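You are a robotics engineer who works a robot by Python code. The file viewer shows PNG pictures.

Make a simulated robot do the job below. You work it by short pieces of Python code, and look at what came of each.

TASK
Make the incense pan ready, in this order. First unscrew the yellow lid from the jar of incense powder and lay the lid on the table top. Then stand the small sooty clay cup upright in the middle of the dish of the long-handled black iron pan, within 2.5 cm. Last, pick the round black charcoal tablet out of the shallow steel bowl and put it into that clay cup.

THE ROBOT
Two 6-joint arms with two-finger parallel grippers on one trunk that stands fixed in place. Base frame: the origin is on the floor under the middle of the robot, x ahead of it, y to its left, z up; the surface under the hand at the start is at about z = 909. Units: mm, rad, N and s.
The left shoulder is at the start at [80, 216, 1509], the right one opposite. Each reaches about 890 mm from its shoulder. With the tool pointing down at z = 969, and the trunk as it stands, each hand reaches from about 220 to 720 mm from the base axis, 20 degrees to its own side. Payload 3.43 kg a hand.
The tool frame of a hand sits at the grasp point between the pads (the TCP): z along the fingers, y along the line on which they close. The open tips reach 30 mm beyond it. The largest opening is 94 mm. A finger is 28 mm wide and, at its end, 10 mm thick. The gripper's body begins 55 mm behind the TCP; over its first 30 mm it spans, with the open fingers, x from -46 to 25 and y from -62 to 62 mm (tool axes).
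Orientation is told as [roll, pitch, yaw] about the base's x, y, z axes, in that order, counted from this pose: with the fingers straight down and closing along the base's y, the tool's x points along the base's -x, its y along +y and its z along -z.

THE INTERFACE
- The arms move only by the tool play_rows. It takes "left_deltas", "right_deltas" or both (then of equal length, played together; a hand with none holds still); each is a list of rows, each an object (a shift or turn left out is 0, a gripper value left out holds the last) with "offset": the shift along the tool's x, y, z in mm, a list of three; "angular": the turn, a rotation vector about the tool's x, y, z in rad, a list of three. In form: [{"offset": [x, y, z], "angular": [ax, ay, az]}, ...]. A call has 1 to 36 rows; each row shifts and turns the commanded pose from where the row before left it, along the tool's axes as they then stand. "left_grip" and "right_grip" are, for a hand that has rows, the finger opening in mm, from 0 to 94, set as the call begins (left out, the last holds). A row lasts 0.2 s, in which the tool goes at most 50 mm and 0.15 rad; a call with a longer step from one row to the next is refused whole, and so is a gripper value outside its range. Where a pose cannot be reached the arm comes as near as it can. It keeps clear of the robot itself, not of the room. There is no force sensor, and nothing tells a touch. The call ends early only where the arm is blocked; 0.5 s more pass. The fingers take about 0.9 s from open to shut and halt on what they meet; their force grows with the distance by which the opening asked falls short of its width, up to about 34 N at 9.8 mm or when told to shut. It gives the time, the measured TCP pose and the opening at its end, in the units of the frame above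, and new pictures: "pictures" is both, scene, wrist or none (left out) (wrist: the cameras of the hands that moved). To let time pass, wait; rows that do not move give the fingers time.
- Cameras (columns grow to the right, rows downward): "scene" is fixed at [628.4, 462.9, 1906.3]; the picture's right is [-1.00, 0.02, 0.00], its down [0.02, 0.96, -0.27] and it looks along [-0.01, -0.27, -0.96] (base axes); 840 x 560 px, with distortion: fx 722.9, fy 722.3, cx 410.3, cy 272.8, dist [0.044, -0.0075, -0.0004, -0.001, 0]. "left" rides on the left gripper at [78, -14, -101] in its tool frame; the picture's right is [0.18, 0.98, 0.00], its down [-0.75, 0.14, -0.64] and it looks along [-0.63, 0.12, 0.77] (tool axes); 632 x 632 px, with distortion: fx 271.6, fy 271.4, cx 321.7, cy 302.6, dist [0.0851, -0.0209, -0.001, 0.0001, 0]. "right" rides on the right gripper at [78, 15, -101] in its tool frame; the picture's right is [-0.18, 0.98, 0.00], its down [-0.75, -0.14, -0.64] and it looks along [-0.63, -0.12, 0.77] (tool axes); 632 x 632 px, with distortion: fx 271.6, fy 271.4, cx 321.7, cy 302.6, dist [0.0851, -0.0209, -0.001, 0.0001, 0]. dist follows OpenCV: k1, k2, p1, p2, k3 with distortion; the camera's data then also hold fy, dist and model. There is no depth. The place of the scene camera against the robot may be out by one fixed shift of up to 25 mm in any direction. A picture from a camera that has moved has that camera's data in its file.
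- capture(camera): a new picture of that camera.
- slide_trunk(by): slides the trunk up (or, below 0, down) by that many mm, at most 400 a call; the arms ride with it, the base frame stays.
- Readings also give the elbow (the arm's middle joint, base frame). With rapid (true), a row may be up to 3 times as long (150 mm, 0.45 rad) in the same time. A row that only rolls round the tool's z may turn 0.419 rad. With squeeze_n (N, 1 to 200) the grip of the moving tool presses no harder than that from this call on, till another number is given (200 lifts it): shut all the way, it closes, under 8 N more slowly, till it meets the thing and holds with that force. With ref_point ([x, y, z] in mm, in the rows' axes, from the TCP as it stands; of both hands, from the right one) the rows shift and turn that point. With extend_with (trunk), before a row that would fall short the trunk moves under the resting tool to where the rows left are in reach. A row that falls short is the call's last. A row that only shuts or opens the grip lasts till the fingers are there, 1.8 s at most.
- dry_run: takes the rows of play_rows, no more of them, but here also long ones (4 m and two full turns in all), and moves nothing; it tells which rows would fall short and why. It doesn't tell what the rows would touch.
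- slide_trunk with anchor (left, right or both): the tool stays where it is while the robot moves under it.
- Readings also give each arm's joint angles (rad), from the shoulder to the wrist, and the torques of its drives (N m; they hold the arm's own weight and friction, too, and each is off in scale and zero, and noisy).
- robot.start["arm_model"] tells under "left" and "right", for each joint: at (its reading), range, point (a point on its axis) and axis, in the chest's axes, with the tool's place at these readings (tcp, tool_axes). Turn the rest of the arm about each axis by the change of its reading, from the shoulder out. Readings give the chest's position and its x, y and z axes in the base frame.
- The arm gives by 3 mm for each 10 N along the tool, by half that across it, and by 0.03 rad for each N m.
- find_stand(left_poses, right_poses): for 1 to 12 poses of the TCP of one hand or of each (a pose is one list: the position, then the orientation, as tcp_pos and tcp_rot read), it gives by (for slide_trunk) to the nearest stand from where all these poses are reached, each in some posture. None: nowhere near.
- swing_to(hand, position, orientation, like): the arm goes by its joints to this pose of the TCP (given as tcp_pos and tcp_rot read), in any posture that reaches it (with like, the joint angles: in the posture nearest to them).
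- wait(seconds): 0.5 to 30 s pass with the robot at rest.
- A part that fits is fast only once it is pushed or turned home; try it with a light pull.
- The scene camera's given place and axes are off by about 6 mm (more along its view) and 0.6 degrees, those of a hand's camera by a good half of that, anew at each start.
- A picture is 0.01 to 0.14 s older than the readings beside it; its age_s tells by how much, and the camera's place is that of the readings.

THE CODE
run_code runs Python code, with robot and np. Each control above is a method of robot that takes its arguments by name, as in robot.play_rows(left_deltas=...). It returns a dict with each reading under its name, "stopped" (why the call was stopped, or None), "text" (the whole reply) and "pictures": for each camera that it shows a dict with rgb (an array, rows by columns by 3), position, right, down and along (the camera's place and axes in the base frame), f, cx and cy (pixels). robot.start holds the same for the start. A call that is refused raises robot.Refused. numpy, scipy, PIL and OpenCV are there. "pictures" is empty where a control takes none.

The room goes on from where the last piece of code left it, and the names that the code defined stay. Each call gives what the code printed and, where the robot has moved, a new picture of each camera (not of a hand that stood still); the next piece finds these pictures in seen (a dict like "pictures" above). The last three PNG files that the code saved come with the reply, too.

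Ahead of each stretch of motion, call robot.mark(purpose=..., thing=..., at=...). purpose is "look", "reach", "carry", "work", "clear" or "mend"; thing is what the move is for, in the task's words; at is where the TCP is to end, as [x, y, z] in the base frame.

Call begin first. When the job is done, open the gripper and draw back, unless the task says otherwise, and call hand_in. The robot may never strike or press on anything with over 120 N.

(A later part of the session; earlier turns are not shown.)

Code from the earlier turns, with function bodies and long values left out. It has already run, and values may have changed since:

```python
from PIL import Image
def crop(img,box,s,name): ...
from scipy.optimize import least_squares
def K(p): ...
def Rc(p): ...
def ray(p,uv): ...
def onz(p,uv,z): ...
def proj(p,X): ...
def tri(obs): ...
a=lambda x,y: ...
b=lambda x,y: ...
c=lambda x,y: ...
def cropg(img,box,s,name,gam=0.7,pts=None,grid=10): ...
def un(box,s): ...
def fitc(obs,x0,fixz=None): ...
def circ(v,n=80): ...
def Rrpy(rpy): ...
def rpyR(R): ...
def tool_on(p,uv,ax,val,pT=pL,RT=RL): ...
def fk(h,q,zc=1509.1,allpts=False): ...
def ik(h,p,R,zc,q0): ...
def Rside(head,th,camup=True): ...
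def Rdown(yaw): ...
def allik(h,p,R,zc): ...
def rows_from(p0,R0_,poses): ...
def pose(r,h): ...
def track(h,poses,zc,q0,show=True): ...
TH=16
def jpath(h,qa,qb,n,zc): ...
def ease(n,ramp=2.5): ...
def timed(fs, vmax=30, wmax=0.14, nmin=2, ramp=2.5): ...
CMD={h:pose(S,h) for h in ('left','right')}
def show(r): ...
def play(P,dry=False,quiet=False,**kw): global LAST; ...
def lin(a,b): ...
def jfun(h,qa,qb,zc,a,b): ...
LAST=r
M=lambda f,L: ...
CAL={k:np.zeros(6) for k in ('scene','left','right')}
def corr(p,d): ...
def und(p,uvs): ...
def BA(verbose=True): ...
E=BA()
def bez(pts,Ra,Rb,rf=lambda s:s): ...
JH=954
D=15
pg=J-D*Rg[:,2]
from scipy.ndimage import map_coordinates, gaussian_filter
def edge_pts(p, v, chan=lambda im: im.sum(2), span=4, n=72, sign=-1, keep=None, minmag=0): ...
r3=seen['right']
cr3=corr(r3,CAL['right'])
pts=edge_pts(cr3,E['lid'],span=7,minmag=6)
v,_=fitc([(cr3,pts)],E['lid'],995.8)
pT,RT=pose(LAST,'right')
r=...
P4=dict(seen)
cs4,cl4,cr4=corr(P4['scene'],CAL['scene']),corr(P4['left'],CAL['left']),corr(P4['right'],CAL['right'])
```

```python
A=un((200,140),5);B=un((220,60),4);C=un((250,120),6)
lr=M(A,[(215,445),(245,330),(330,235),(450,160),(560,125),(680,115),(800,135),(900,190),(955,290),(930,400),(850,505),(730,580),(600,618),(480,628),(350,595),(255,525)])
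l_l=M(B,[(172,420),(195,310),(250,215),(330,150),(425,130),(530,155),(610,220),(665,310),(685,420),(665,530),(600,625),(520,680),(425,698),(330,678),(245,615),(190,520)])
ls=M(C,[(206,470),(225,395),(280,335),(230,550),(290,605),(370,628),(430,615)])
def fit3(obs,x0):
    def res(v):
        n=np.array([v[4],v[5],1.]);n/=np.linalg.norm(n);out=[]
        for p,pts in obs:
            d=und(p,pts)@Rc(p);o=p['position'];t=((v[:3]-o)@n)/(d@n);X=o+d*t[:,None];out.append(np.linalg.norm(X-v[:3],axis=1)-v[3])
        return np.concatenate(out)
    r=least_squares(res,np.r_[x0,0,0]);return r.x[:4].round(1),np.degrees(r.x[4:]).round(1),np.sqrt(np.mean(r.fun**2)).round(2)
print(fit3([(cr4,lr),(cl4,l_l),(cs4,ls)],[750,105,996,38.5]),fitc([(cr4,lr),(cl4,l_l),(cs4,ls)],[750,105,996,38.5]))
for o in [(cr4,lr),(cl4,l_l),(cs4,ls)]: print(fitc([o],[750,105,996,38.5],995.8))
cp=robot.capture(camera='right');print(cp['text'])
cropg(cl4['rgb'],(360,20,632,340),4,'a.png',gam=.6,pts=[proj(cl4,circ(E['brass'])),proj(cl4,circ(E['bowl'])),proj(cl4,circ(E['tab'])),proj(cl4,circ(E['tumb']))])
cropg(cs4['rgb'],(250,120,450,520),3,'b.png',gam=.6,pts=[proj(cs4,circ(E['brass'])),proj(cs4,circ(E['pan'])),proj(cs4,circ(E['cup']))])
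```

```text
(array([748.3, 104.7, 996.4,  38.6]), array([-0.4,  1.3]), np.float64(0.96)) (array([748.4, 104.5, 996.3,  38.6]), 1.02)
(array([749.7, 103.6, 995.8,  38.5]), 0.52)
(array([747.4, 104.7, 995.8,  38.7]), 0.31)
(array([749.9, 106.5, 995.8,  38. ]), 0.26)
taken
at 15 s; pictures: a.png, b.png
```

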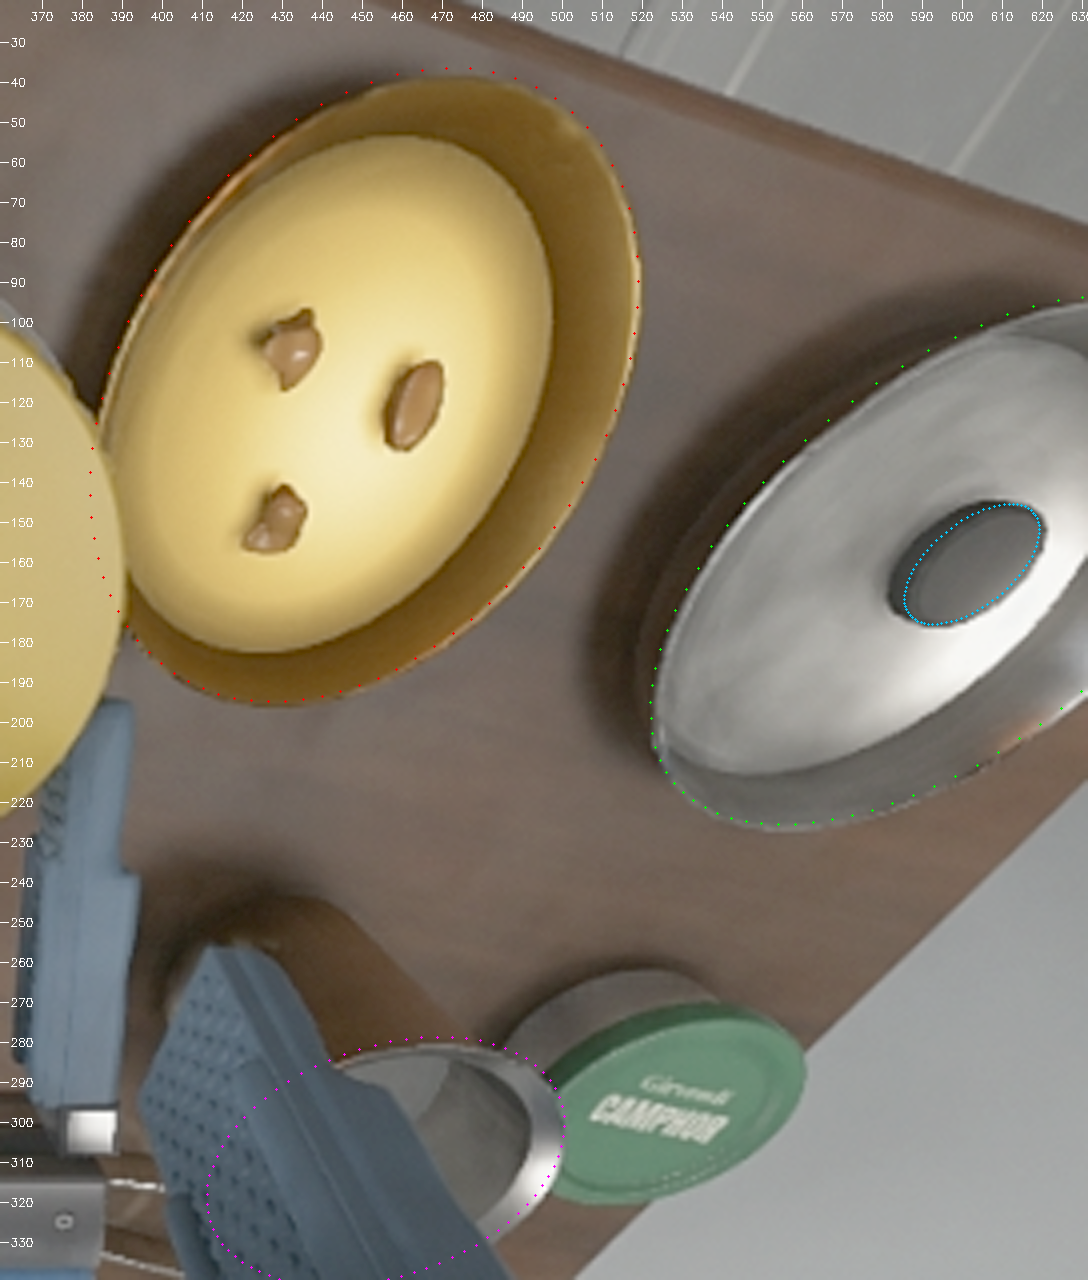

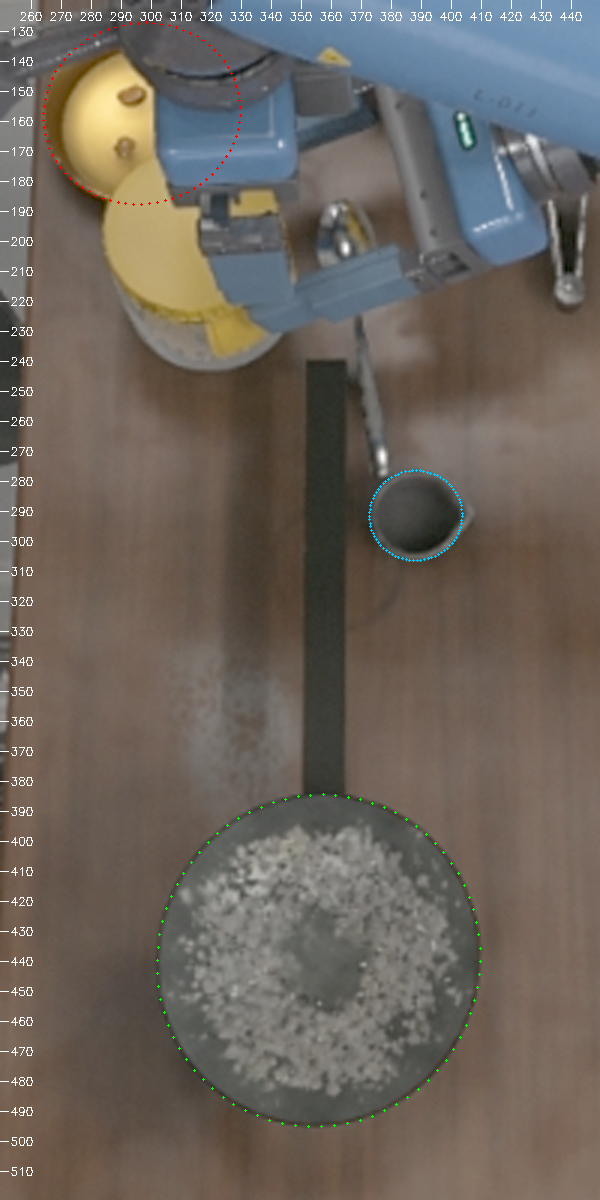

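```python
r=robot.wait(seconds=1.0);LAST=r;show(r)
cp=robot.capture(camera='right')['pictures']['right'];c5=corr(cp,CAL['right'])
pts=edge_pts(c5,[749.7,103.6,995.8,38.5],span=7,minmag=6);print(fitc([(c5,pts)],[750,105,996,38.5],995.8))
cropg(cp['rgb'],(200,140,460,390),5,'a.png',gam=.55,pts=[proj(c5,circ([749.7,103.6,z,41.5])) for z in (970,950,930,912)])
```

```text
t 16.0 stopped None chest [-0.1, -0.2, 1314.3]
left [ 716.7  100.6 1073. ] [   0.1    0.1 -176.7] open 94.0 err [-1.3  2.6  1. ] [-0.1 -0.1  0.3] 
   q [-0.178, 1.107, 0.0, 0.874, 0.003, -1.979, -2.904] tau [-0.38, 24.35, 0.47, 6.48, 0.16, 0.06, -0.11]
right [704.7  93.4 979.6] [  -0.2   74.  -166.2] open 70.1 err [ 0.7 -1.1 -0.5] [0. 0. 0.] 
   q [-0.543, 0.44, 0.0, 1.358, -0.532, -0.585, -2.599] tau [-0.55, 13.57, 0.32, 8.2, -0.02, 1.05, -0.08]
(array([749.5, 103.9, 995.8,  38.8]), 0.87)
at 16 s; pictures: scene, a.png
```

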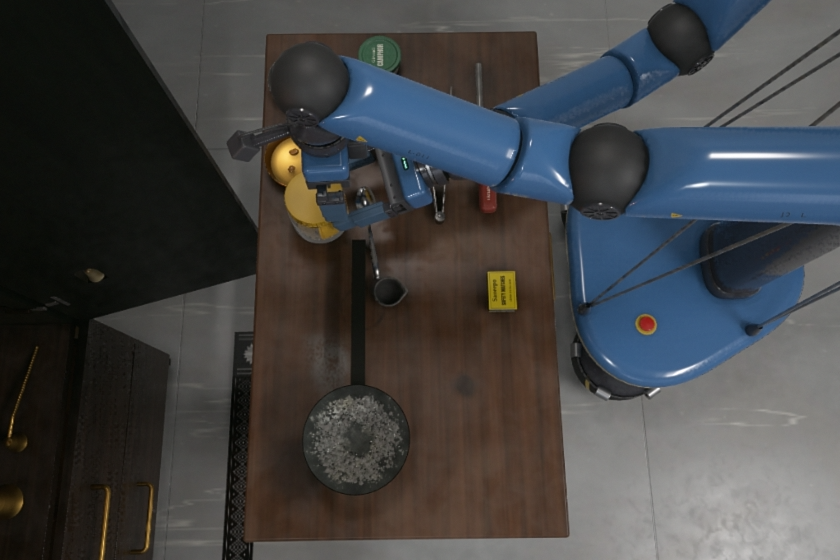

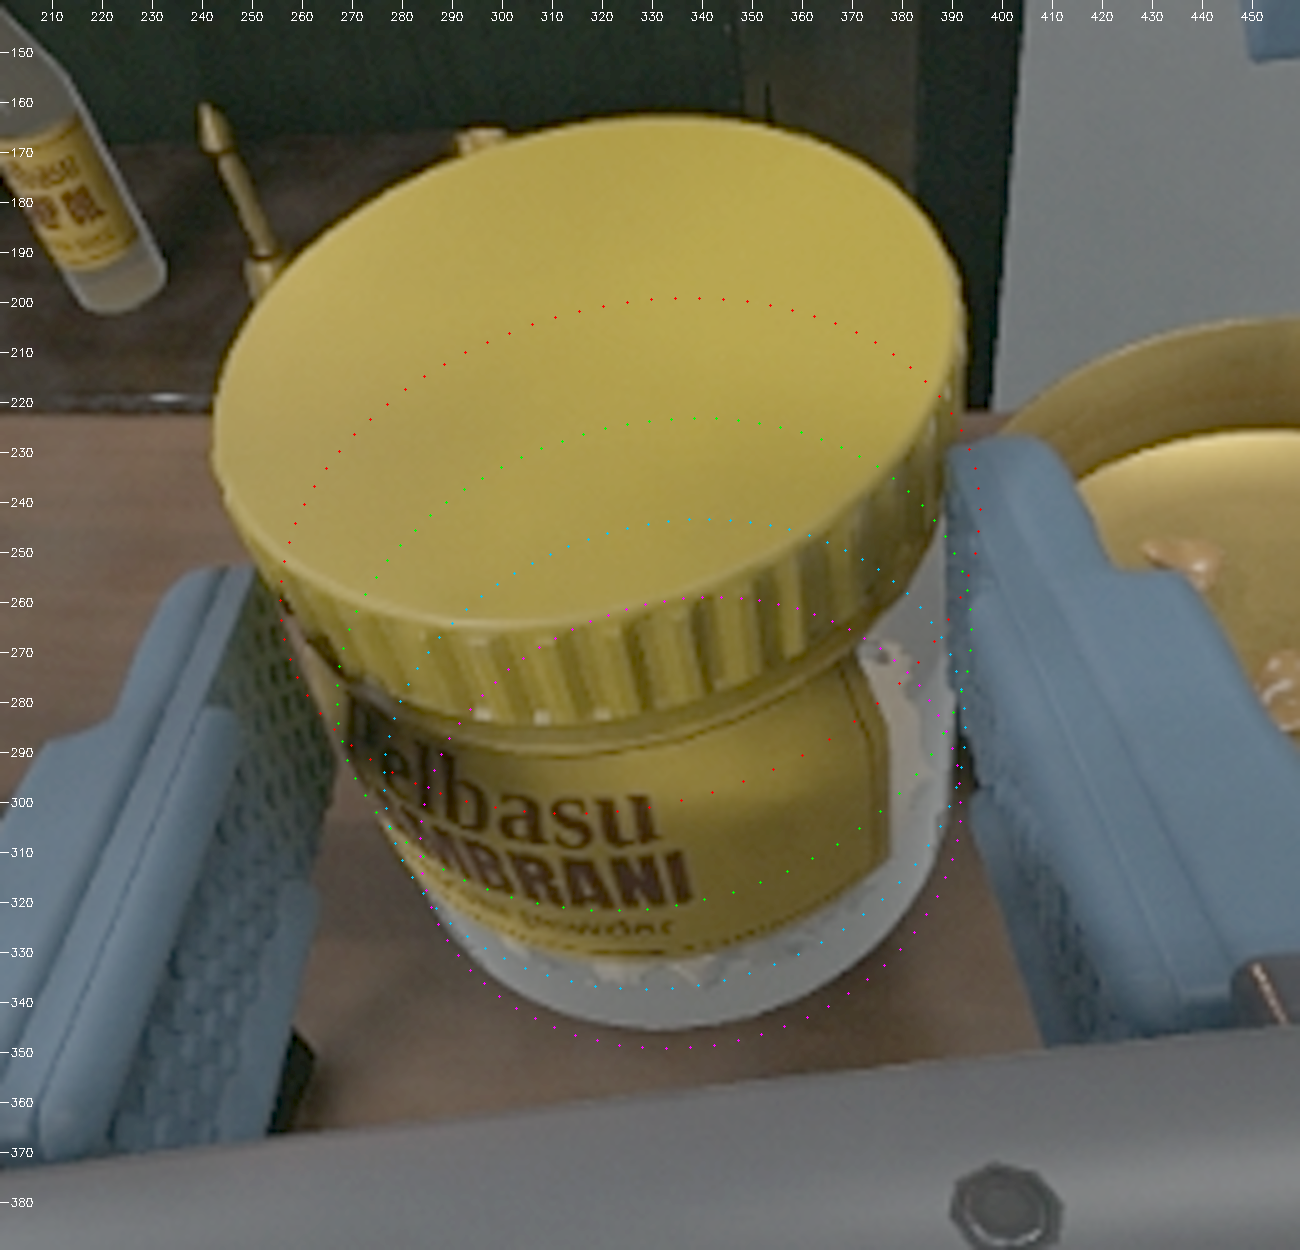

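```python
JH=956.5;D=9
Jc=np.array([748.8,104.3,JH]);Rg2=Rside(21,TH);pg2=Jc-D*Rg2[:,2]
robot.mark(purpose='mend',thing='jar of incense powder',at=pg2.tolist())
r=play({'right':[CMD['right']]},right_grip=93,quiet=True);print(r['t'],r['right_opening'])
p0,R_=CMD['right']
a0=np.linalg.norm((Jc-p0)[:2]);a1=np.linalg.norm((Jc-pg2)[:2]);lat0=R_[:,1]@(p0-Jc)
def f(s):
    hd=14+7*s;R=Rside(hd,TH);u=np.array([np.cos(np.radians(hd)),np.sin(np.radians(hd)),0])
    p=Jc-u*(a0+(a1-a0)*s)+R[:,1]*lat0*(1-s);p[2]=p0[2]+(pg2[2]-p0[2])*s;return p,R
print(f(0)[0]-p0,lat0)
r=play(timed({'right':f},vmax=12),right_grip=93,pictures='wrist')
cp=r['pictures']['right'];c5=corr(cp,CAL['right'])
pts=edge_pts(c5,[749.5,103.8,995.8,38.5],span=8,minmag=6);v,e=fitc([(c5,pts)],[750,105,996,38.5],995.8);print(v,e)
pT,RT=pose(r,'right');print('jar in tool',RT.T@(np.array([v[0],v[1],JH])-pT))
```

```text
16.9 93.0
[-0.0189573  -0.00472659  0.        ] -1.3383313089309765
t 18.3 stopped None chest [1.0, -0.5, 1314.1]
left [ 716.9  100.5 1072.8] [   0.1    0.1 -176.7] open 94.0 err [-1.1  2.5  0.8] [-0.1 -0.1  0.3] 
   q [-0.178, 1.107, 0.0, 0.874, 0.003, -1.979, -2.904] tau [-0.81, 24.89, 1.29, 6.58, 0.22, 0.03, -0.07]
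right [740.9 100.3 960. ] [  -0.3   73.9 -159.4] open 93.0 err [ 0.2 -0.9  1. ] [ 0.   0.2 -0.1] 
   q [-0.476, 0.536, 0.0, 1.136, -0.279, -0.398, -2.85] tau [-1.17, 15.43, 0.57, 9.86, 0.08, 1.5, -0.1]
[751.4 102.7 995.8  38.4] 0.82
jar in tool [-0.39399605  1.50448767 11.21790016]
at 18 s; pictures: scene, right
```

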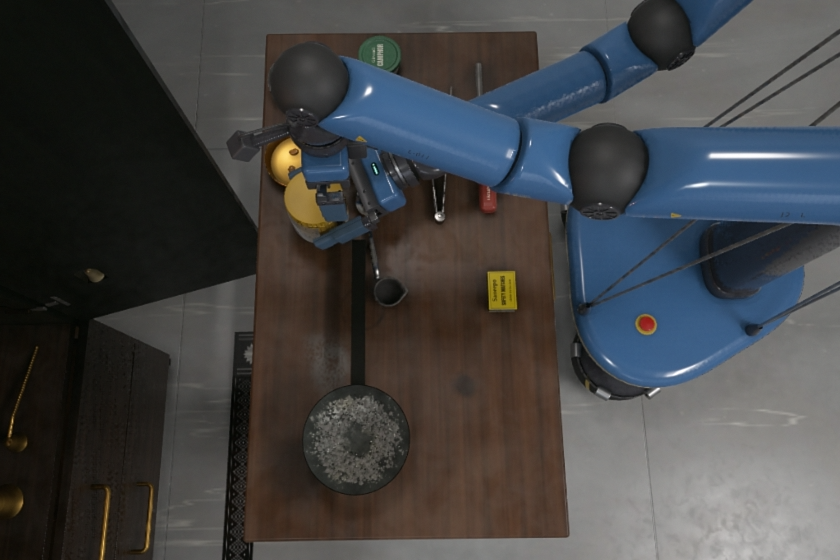

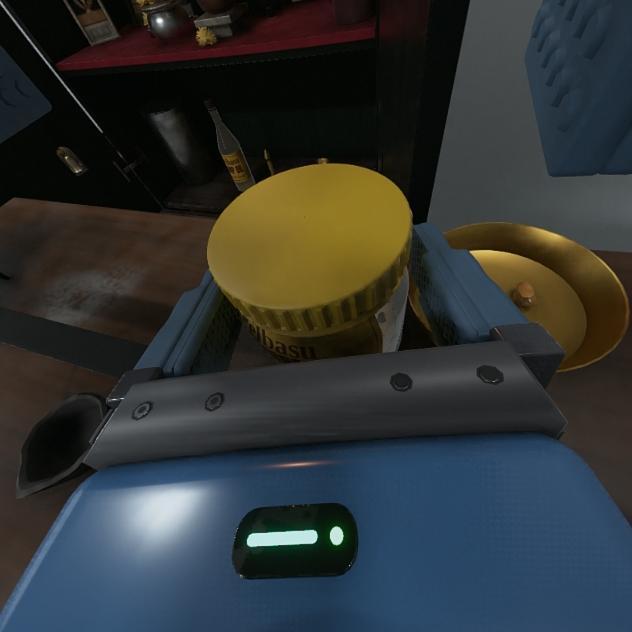

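```python
robot.mark(purpose='mend',thing='jar of incense powder',at=pg2.tolist())
r=play({'right':[CMD['right']]},right_grip=0,pictures='wrist');print(r['text'])
r=robot.wait(seconds=0.8);LAST=r;show(r)
def lid_in_right():
    cp=robot.capture(camera='right')['pictures']['right'];c5=corr(cp,CAL['right'])
    return cp,c5
cp,c5=lid_in_right();GP=cp
pts=edge_pts(c5,[751,103,995.8,38.5],span=8,minmag=6);v,e=fitc([(c5,pts)],[750,105,996,38.5],995.8);print(v,e)
pT,RT=pose(r,'right');print('jar in tool',RT.T@(np.array([v[0],v[1],JH])-pT))
cropg(cp['rgb'],(160,140,480,390),4,'a.png',gam=.55,pts=[pts])
```

```text
t 19.4 stopped None chest [-0.7, -0.0, 1314.7]
left [ 716.5  100.5 1073.1] [   0.1    0.1 -176.7] open 94.0 err [-1.5  2.5  1.1] [-0.1 -0.1  0.3] 
   q [-0.18, 1.107, 0.0, 0.873, 0.003, -1.979, -2.904] tau [-0.01, 24.45, 0.71, 6.41, 0.12, 0.13, -0.11]
right [740.7 100.5 959.7] [  -0.1   73.7 -159.3] open 81.0 err [-0.  -0.7  0.7] [-0.1  0.3 -0.2] 
   q [-0.476, 0.536, 0.0, 1.134, -0.281, -0.396, -2.85] tau [-0.66, 14.38, 0.59, 9.5, -0.05, 1.5, -0.02]
t: 19.4
left_tcp_pos: [716.5, 100.5, 1073.1]
left_tcp_rot: [0.001, 0.001, -3.084]
left_opening: 94.0
left_joint angles: [-0.18, 1.107, 0.0, 0.873, 0.003, -1.979, -2.904]
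left_joint torques: [-0.01, 24.45, 0.71, 6.41, 0.12, 0.13, -0.11]
left_elbow: [415.2, 154.8, 1185.4]
right_tcp_pos: [740.7, 100.5, 959.7]
right_tcp_rot: [-0.002, 1.287, -2.78]
right_opening: 81.0
right_joint angles: [-0.476, 0.536, 0.0, 1.134, -0.281, -0.396, -2.85]
right_joint torques: [-0.66, 14.38, 0.59, 9.5, -0.05, 1.5, -0.02]
right_elbow: [271.9, -115.3, 1018.8]
right joints allow a turn about the tool's z of: [5.76, -0.175]
trunk travel left (down, up): [-646.0, 194.0]
chest position: [-0.7, -0.0, 1314.7]
chest axes: [[1.0, 0.0, 0.0], [0.0, 1.0, 0.0], [0.0, 0.0, 1.0]]
t 20.2 stopped None chest [-0.5, -0.0, 1314.7]
left [ 716.6  100.6 1073. ] [   0.1    0.1 -176.7] open 94.0 err [-1.4  2.6  1. ] [-0.1 -0.1  0.3] 
   q [-0.178, 1.107, 0.0, 0.873, 0.003, -1.979, -2.904] tau [-1.42, 24.64, 0.1, 6.64, 0.21, 0.03, -0.08]
right [740.7 100.4 959.7] [  -0.1   74.  -159.2] open 81.0 err [-0.  -0.8  0.7] [ 0.   0.  -0.1] 
   q [-0.476, 0.536, 0.0, 1.134, -0.281, -0.396, -2.85] tau [-0.88, 14.99, 0.34, 8.36, 0.04, 1.04, -0.12]
[751.9 102.2 995.8  38.2] 0.68
jar in tool [-0.00798878  2.32389364 11.55506186]
at 20 s; pictures: scene, right, a.png
```

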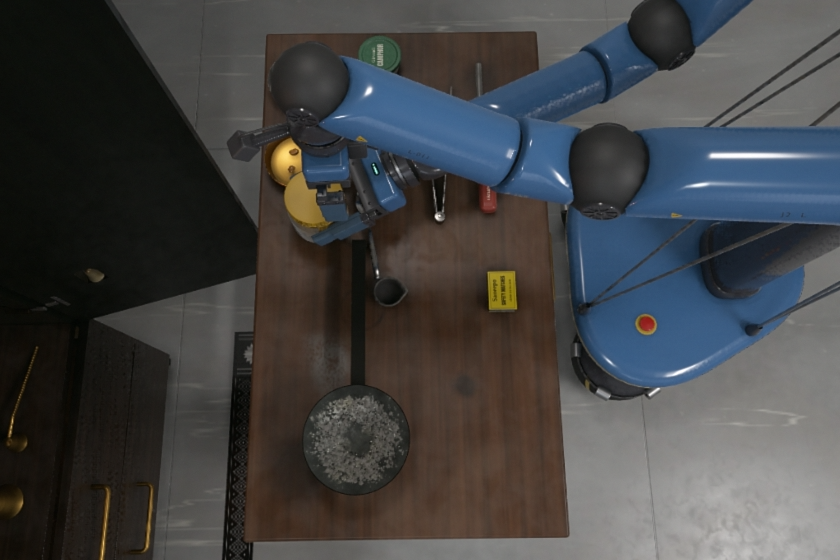

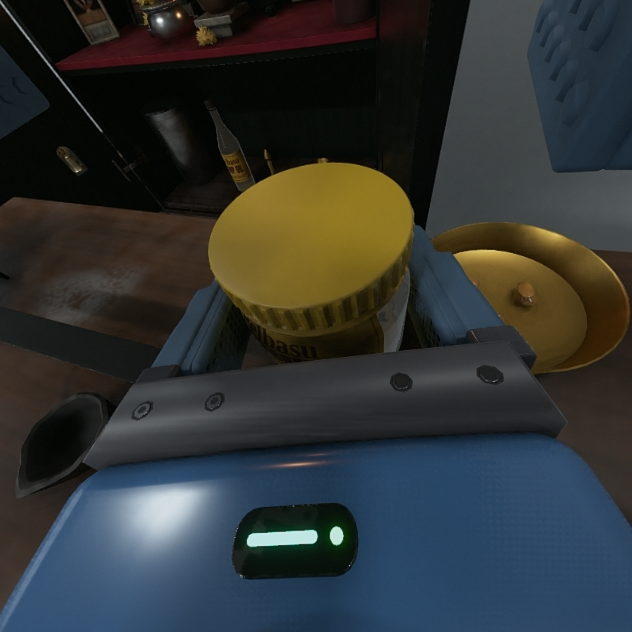

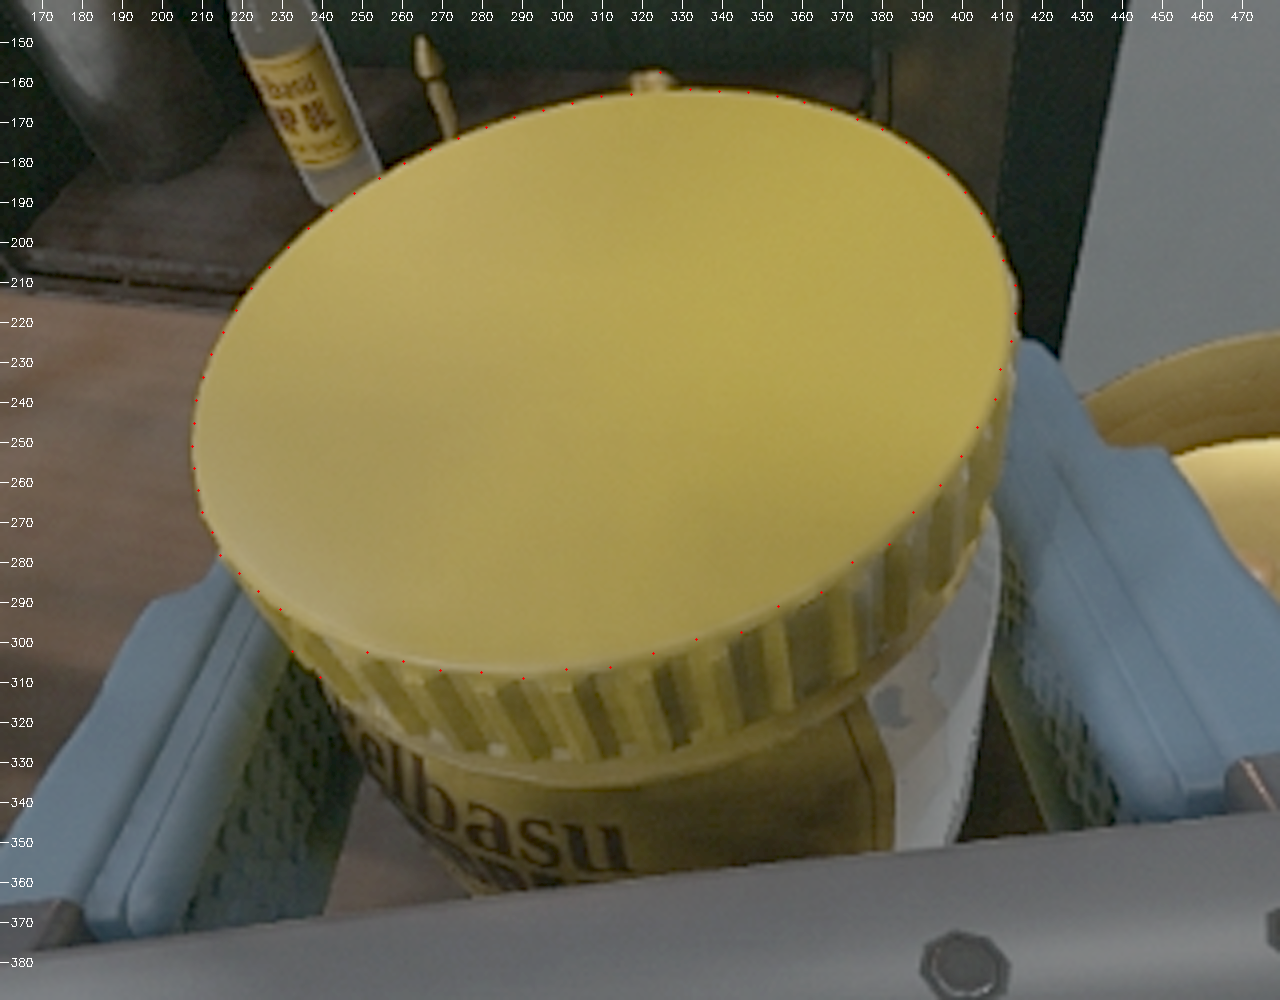

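```python
p0,R_=CMD['right'];p1=p0+[0,0,15]
robot.mark(purpose='carry',thing='jar of incense powder',at=p1.tolist())
r=play(timed({'right':lin((p0,R_),(p1,R_))},vmax=6),right_grip=0)
cp,c5=lid_in_right()
d=np.abs(cp['rgb'].astype(int)-GP['rgb'].astype(int)).sum(2)
cropg(cp['rgb'],(160,140,480,390),4,'a.png',gam=.55,pts=[pts])
```

```text
t 21.2 stopped None chest [1.0, -0.1, 1315.3]
left [ 716.9  100.6 1072.9] [   0.1    0.1 -176.7] open 94.0 err [-1.1  2.6  0.9] [-0.1 -0.1  0.3] 
   q [-0.178, 1.107, 0.0, 0.874, 0.003, -1.979, -2.904] tau [-0.1, 25.52, 0.62, 6.64, 0.09, 0.06, -0.07]
right [740.4 100.9 974.2] [  -0.2   73.8 -159.3] open 81.0 err [-0.3 -0.3  0.2] [-0.   0.2 -0.1] 
   q [-0.476, 0.534, 0.0, 1.182, -0.253, -0.443, -2.88] tau [-1.54, 16.32, 0.55, 10.18, 0.13, 1.82, -0.18]
at 21 s; pictures: scene, right, a.png
```

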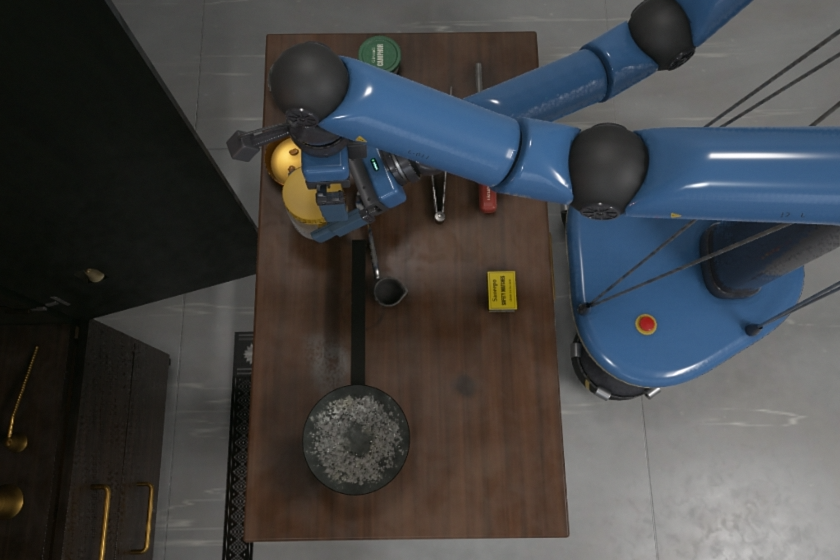

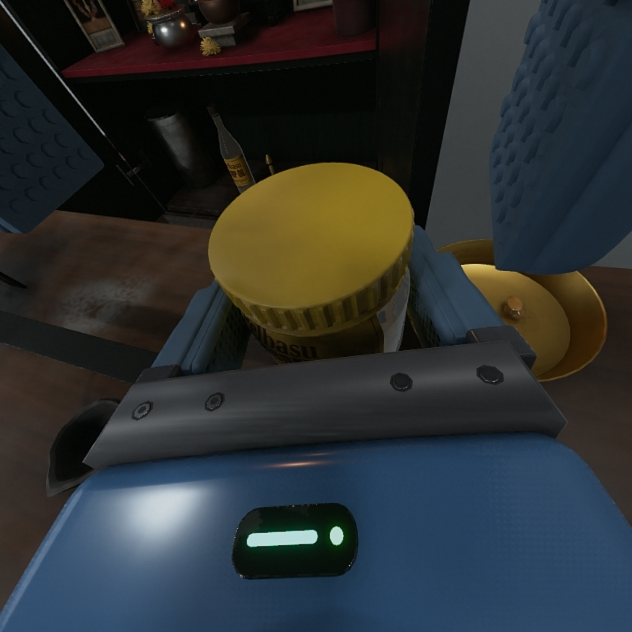

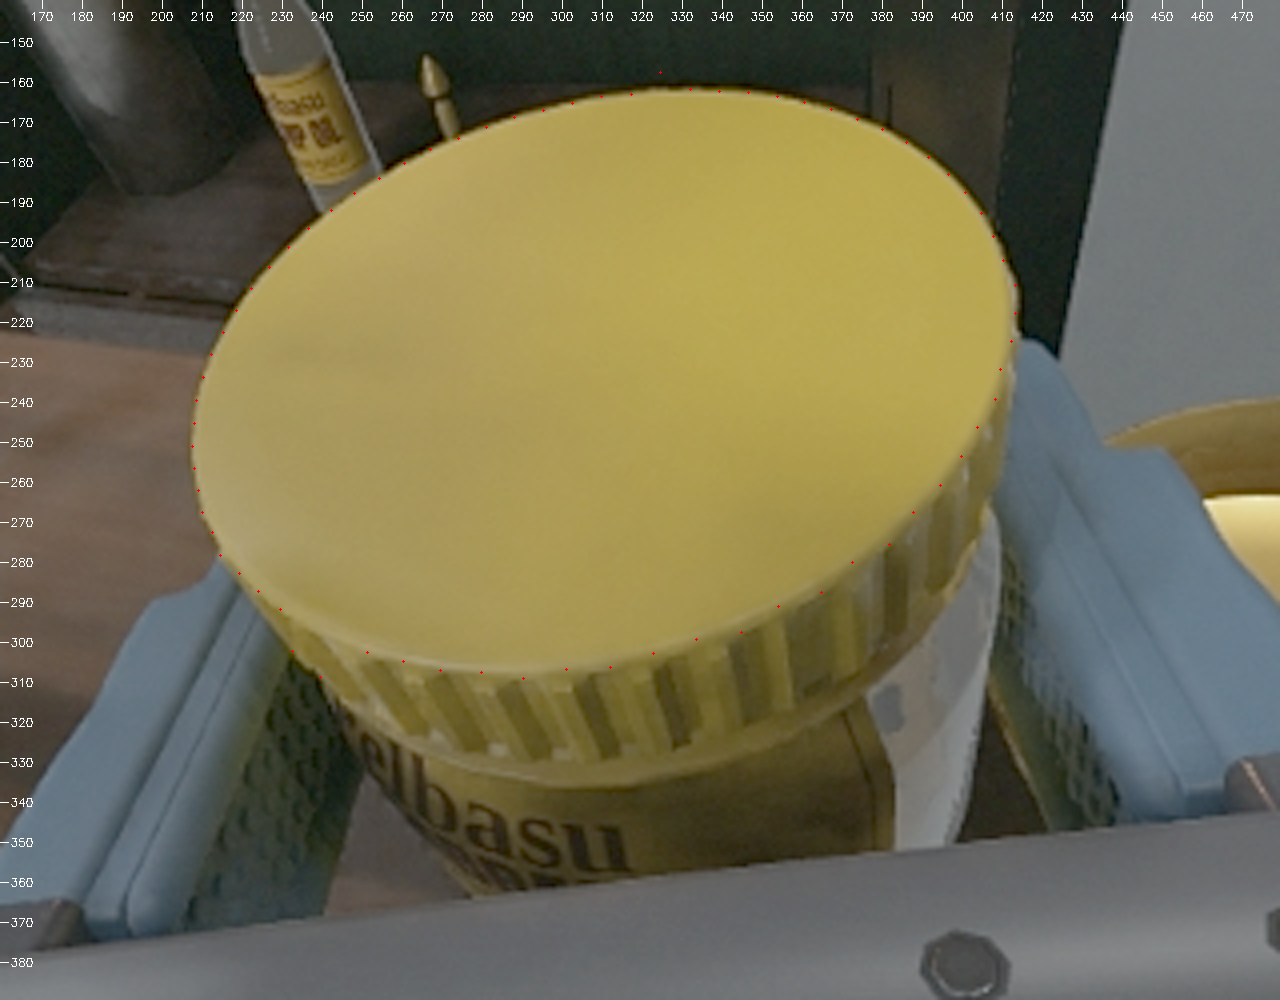

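```python
DD=10.5
p0,R_=CMD['right'];Jw=np.array([717.5,100.5,JH+21]);Rw=Rside(15,TH);pw=Jw-DD*Rw[:,2]
robot.mark(purpose='carry',thing='jar of incense powder',at=pw.tolist())
r=play(timed({'right':bez([p0,(p0+pw)/2+[0,0,3],pw],R_,Rw)},vmax=10),right_grip=0)
cl=corr(robot.capture(camera='left')['pictures']['left'],CAL['left']);cr=corr(robot.capture(camera='right')['pictures']['right'],CAL['right'])
yel=lambda im:(im[...,0]+im[...,1])-1.5*im[...,2]
v0=[717.5,100.5,1016.8,38.5]
pl=edge_pts(cl,v0,chan=yel,span=10,minmag=6);pr=edge_pts(cr,v0,span=8,minmag=6)
print(fitc([(cl,pl)],v0,1016.8),fitc([(cr,pr)],v0,1016.8),fit3([(cl,pl),(cr,pr)],v0))
cropg(cl['rgb'],(200,100,470,380),4,'a.png',gam=.7,pts=[pl,proj(cl,circ(v0))])
cropg(cr['rgb'],(160,140,480,390),4,'b.png',gam=.55,pts=[pr,pts])
```

```text
t 22.8 stopped None chest [1.0, -0.1, 1315.3]
left [ 716.9  100.6 1072.9] [   0.1    0.1 -176.7] open 94.0 err [-1.1  2.6  0.9] [-0.1 -0.1  0.3] 
   q [-0.178, 1.107, 0.0, 0.873, 0.003, -1.979, -2.904] tau [-0.15, 24.15, 0.54, 6.26, 0.23, 0.16, 0.01]
right [707.6  97.  981.1] [   0.1   73.9 -164.7] open 81.0 err [-0.2 -0.9  0.7] [-0.1  0.1  0.2] 
   q [-0.538, 0.45, 0.0, 1.342, -0.499, -0.569, -2.635] tau [-1.1, 14.75, 0.61, 9.77, -0.06, 1.63, -0.15]
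(array([ 715.2,  100.2, 1016.8,   39.1]), 0.67) (array([ 716.6,   98.7, 1016.8,   37.9]), 0.24) (array([ 715.9,   99.8, 1017.2,   38.5]), array([0.6, 1.6]), np.float64(0.93))
at 23 s; pictures: scene, right, a.png, b.png
```

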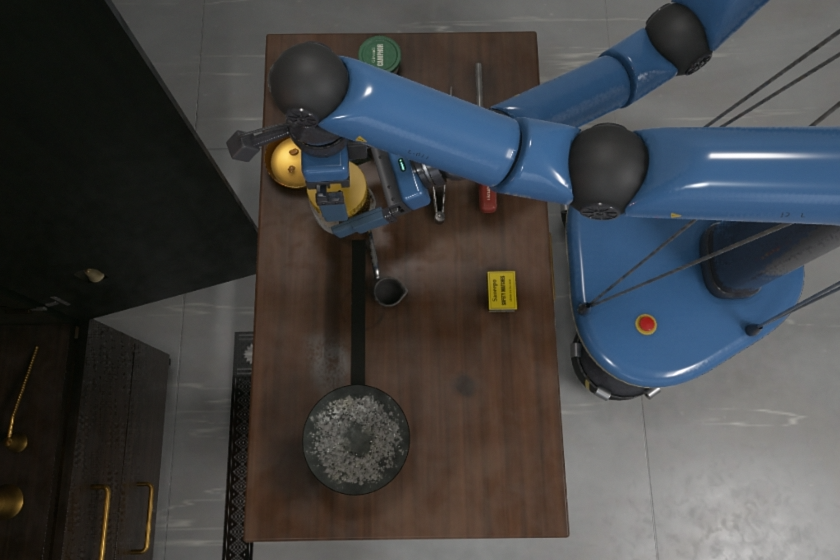

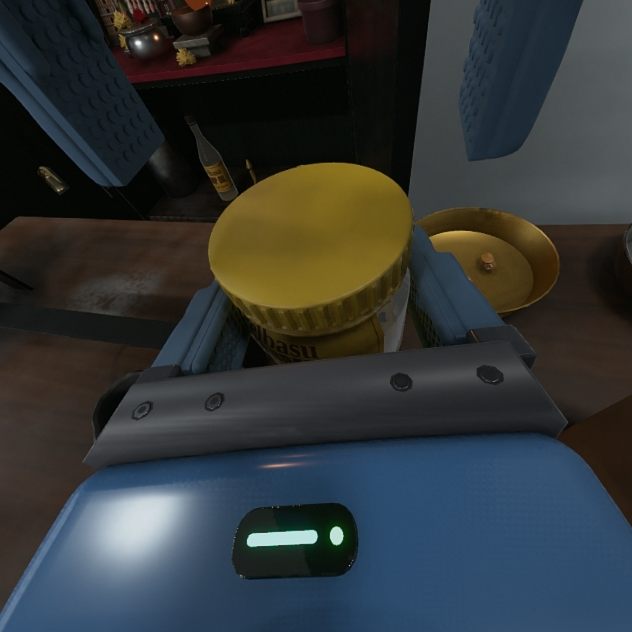

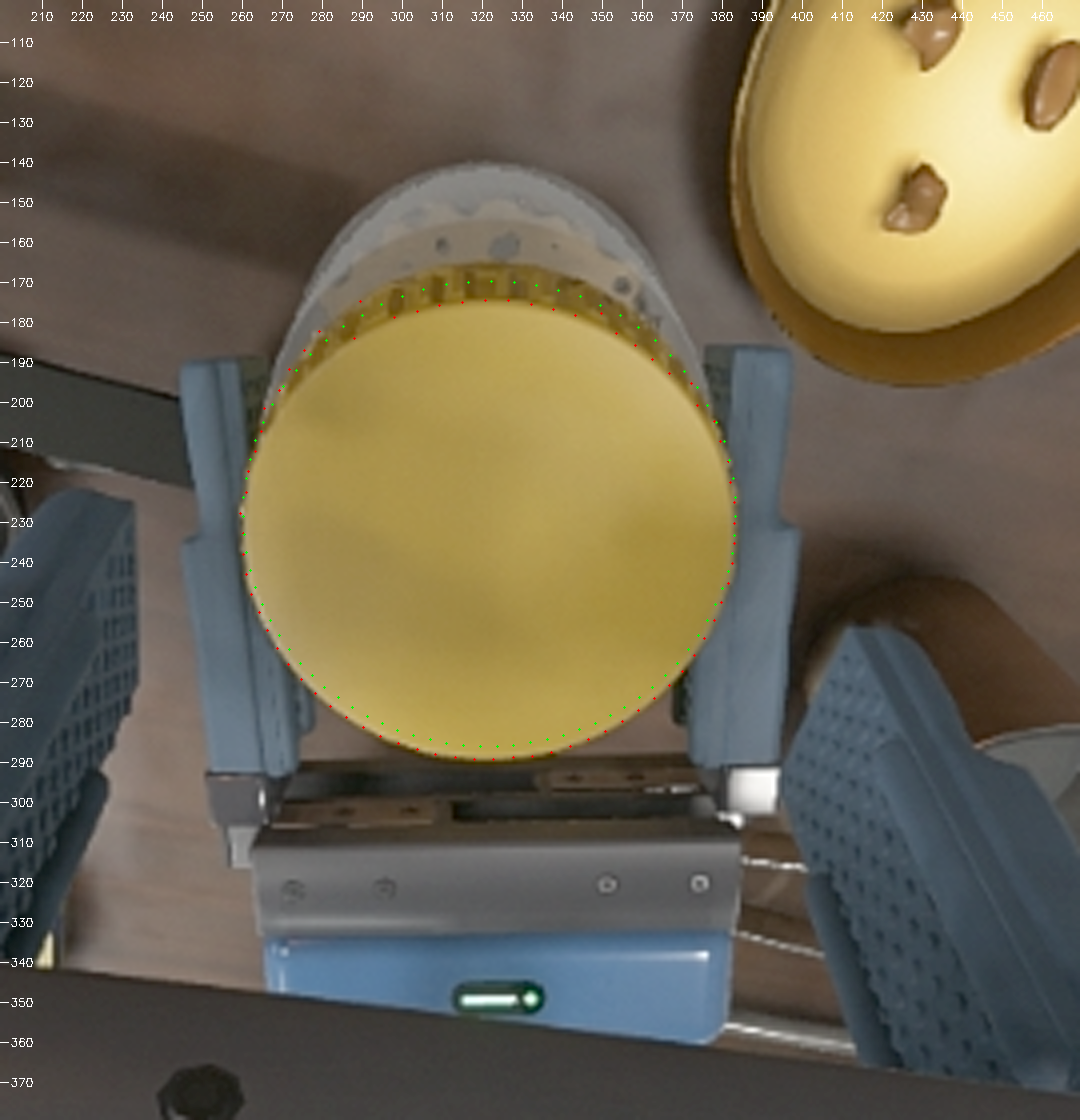

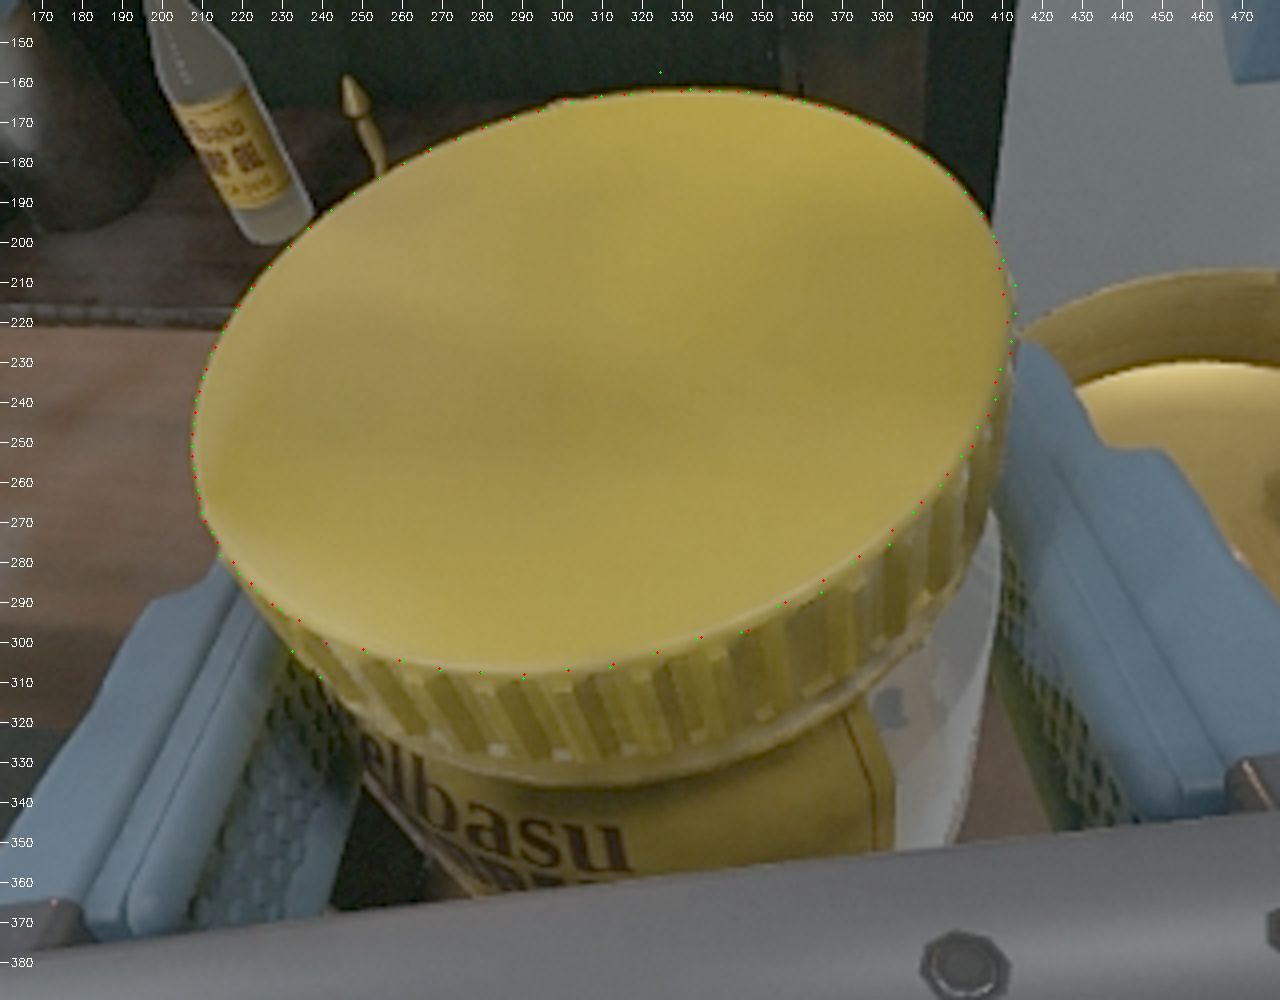

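```python
p0,R_=CMD['left'];p1=p0+[-0.8,-0.3,-36]
robot.mark(purpose='reach',thing='yellow lid',at=[716,100,1037])
r=play(timed({'left':lin((p0,R_),(p1,Rdown(-179)))},vmax=11),left_grip=94)
pT,RT=pose(r,'left')
if np.linalg.norm(pT-[716,99.8,1037])<3.5:
    r=play({'left':[CMD['left']]},left_grip=0,pictures='both')
```

```text
t 24.8 stopped None chest [1.0, -0.1, 1315.3]
left [ 715.4   96.6 1036.2] [   0.2   -0.1 -178.8] open 94.0 err [-1.8 -1.1  0.2] [-0.2  0.1  0.2] 
   q [-0.183, 1.061, 0.0, 0.852, 0.003, -1.915, -2.936] tau [-0.63, 24.37, 0.53, 6.76, 0.1, 0.04, 0.1]
right [707.7  97.  981. ] [   0.1   73.9 -164.6] open 81.0 err [-0.1 -0.9  0.6] [-0.1  0.1  0.3] 
   q [-0.538, 0.45, 0.0, 1.342, -0.497, -0.567, -2.635] tau [-1.15, 14.68, 0.89, 9.7, -0.18, 1.69, -0.11]
t 26.1 stopped None chest [1.0, -0.2, 1315.3]
left [ 714.9   98.2 1038. ] [  -0.1    0.1 -179. ] open 76.8 err [-2.3  0.5  2. ] [ 0.1 -0.1 -0. ] 
   q [-0.183, 1.061, 0.0, 0.853, -0.002, -1.916, -2.941] tau [-1.7, 24.22, 0.45, 6.35, 0.7, -0.32, -0.12]
right [707.3  95.6 979.9] [  -0.5   74.1 -165.5] open 81.0 err [-0.5 -2.3 -0.5] [ 0.2 -0.  -0. ] 
   q [-0.538, 0.449, 0.0, 1.342, -0.51, -0.567, -2.621] tau [-2.98, 16.04, 0.35, 10.35, -0.06, 2.17, -0.25]
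at 26 s; pictures: scene, left
```

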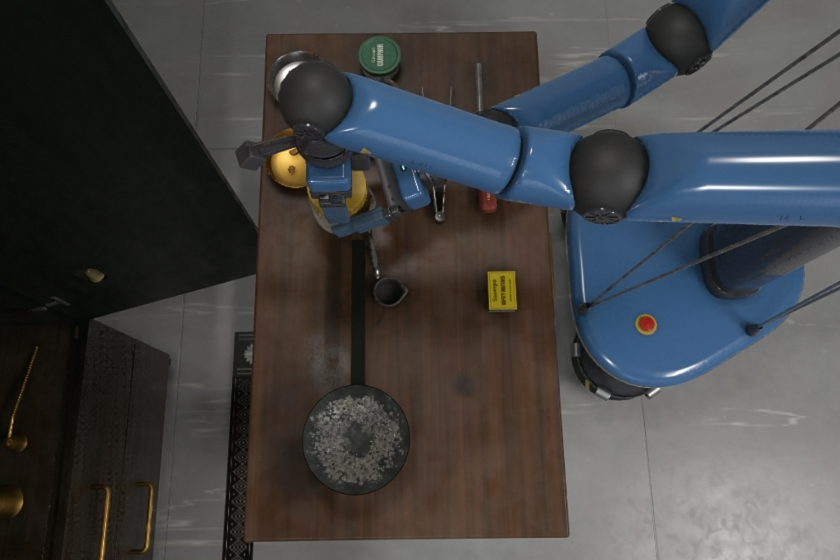

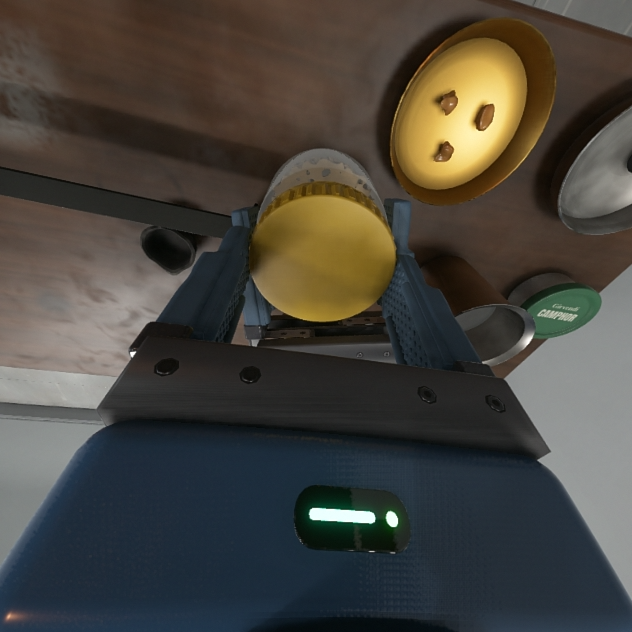

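```python
def turn(y0,y1,dp,wmax):
    p0=CMD['left'][0].copy();dp=np.array(dp,float)
    return timed({'left':lambda s:(p0+np.array([dp[0]*min(1,3*s),dp[1]*min(1,3*s),dp[2]*s]),Rdown(y0+(y1-y0)*s))},wmax=wmax)
BEF=robot.capture(camera='right')['pictures']['right']
robot.mark(purpose='work',thing='yellow lid',at=[716,99,1038])
r=play(turn(-179,-109,[0.5,2.2,0.7],0.148),left_grip=0)
AFT=robot.capture(camera='right')['pictures']['right']
Image.fromarray(np.vstack([cropg(x['rgb'],(140,150,500,390),3,None,gam=.55) for x in (BEF,AFT)])).save('a.png')
```

```text
t 28.6 stopped None chest [1.0, -0.2, 1315.3]
left [ 716.2   99.7 1038.5] [   0.3   -0.3 -109.1] open 76.8 err [-1.5 -0.2  1.8] [-0.4 -0.2 -0.1] 
   q [-0.178, 1.059, 0.0, 0.864, 0.007, -1.916, -1.723] tau [1.37, 23.56, 0.64, 6.7, -0.61, -0.63, -0.02]
right [706.8  98.1 980.6] [   0.5   74.  -164.3] open 81.0 err [-1.   0.2  0.2] [-0.1 -0.   0.3] 
   q [-0.541, 0.45, 0.0, 1.34, -0.511, -0.569, -2.625] tau [2.92, 15.37, 0.94, 9.89, -0.36, 0.99, 0.13]
at 29 s; pictures: scene, left, a.png
```

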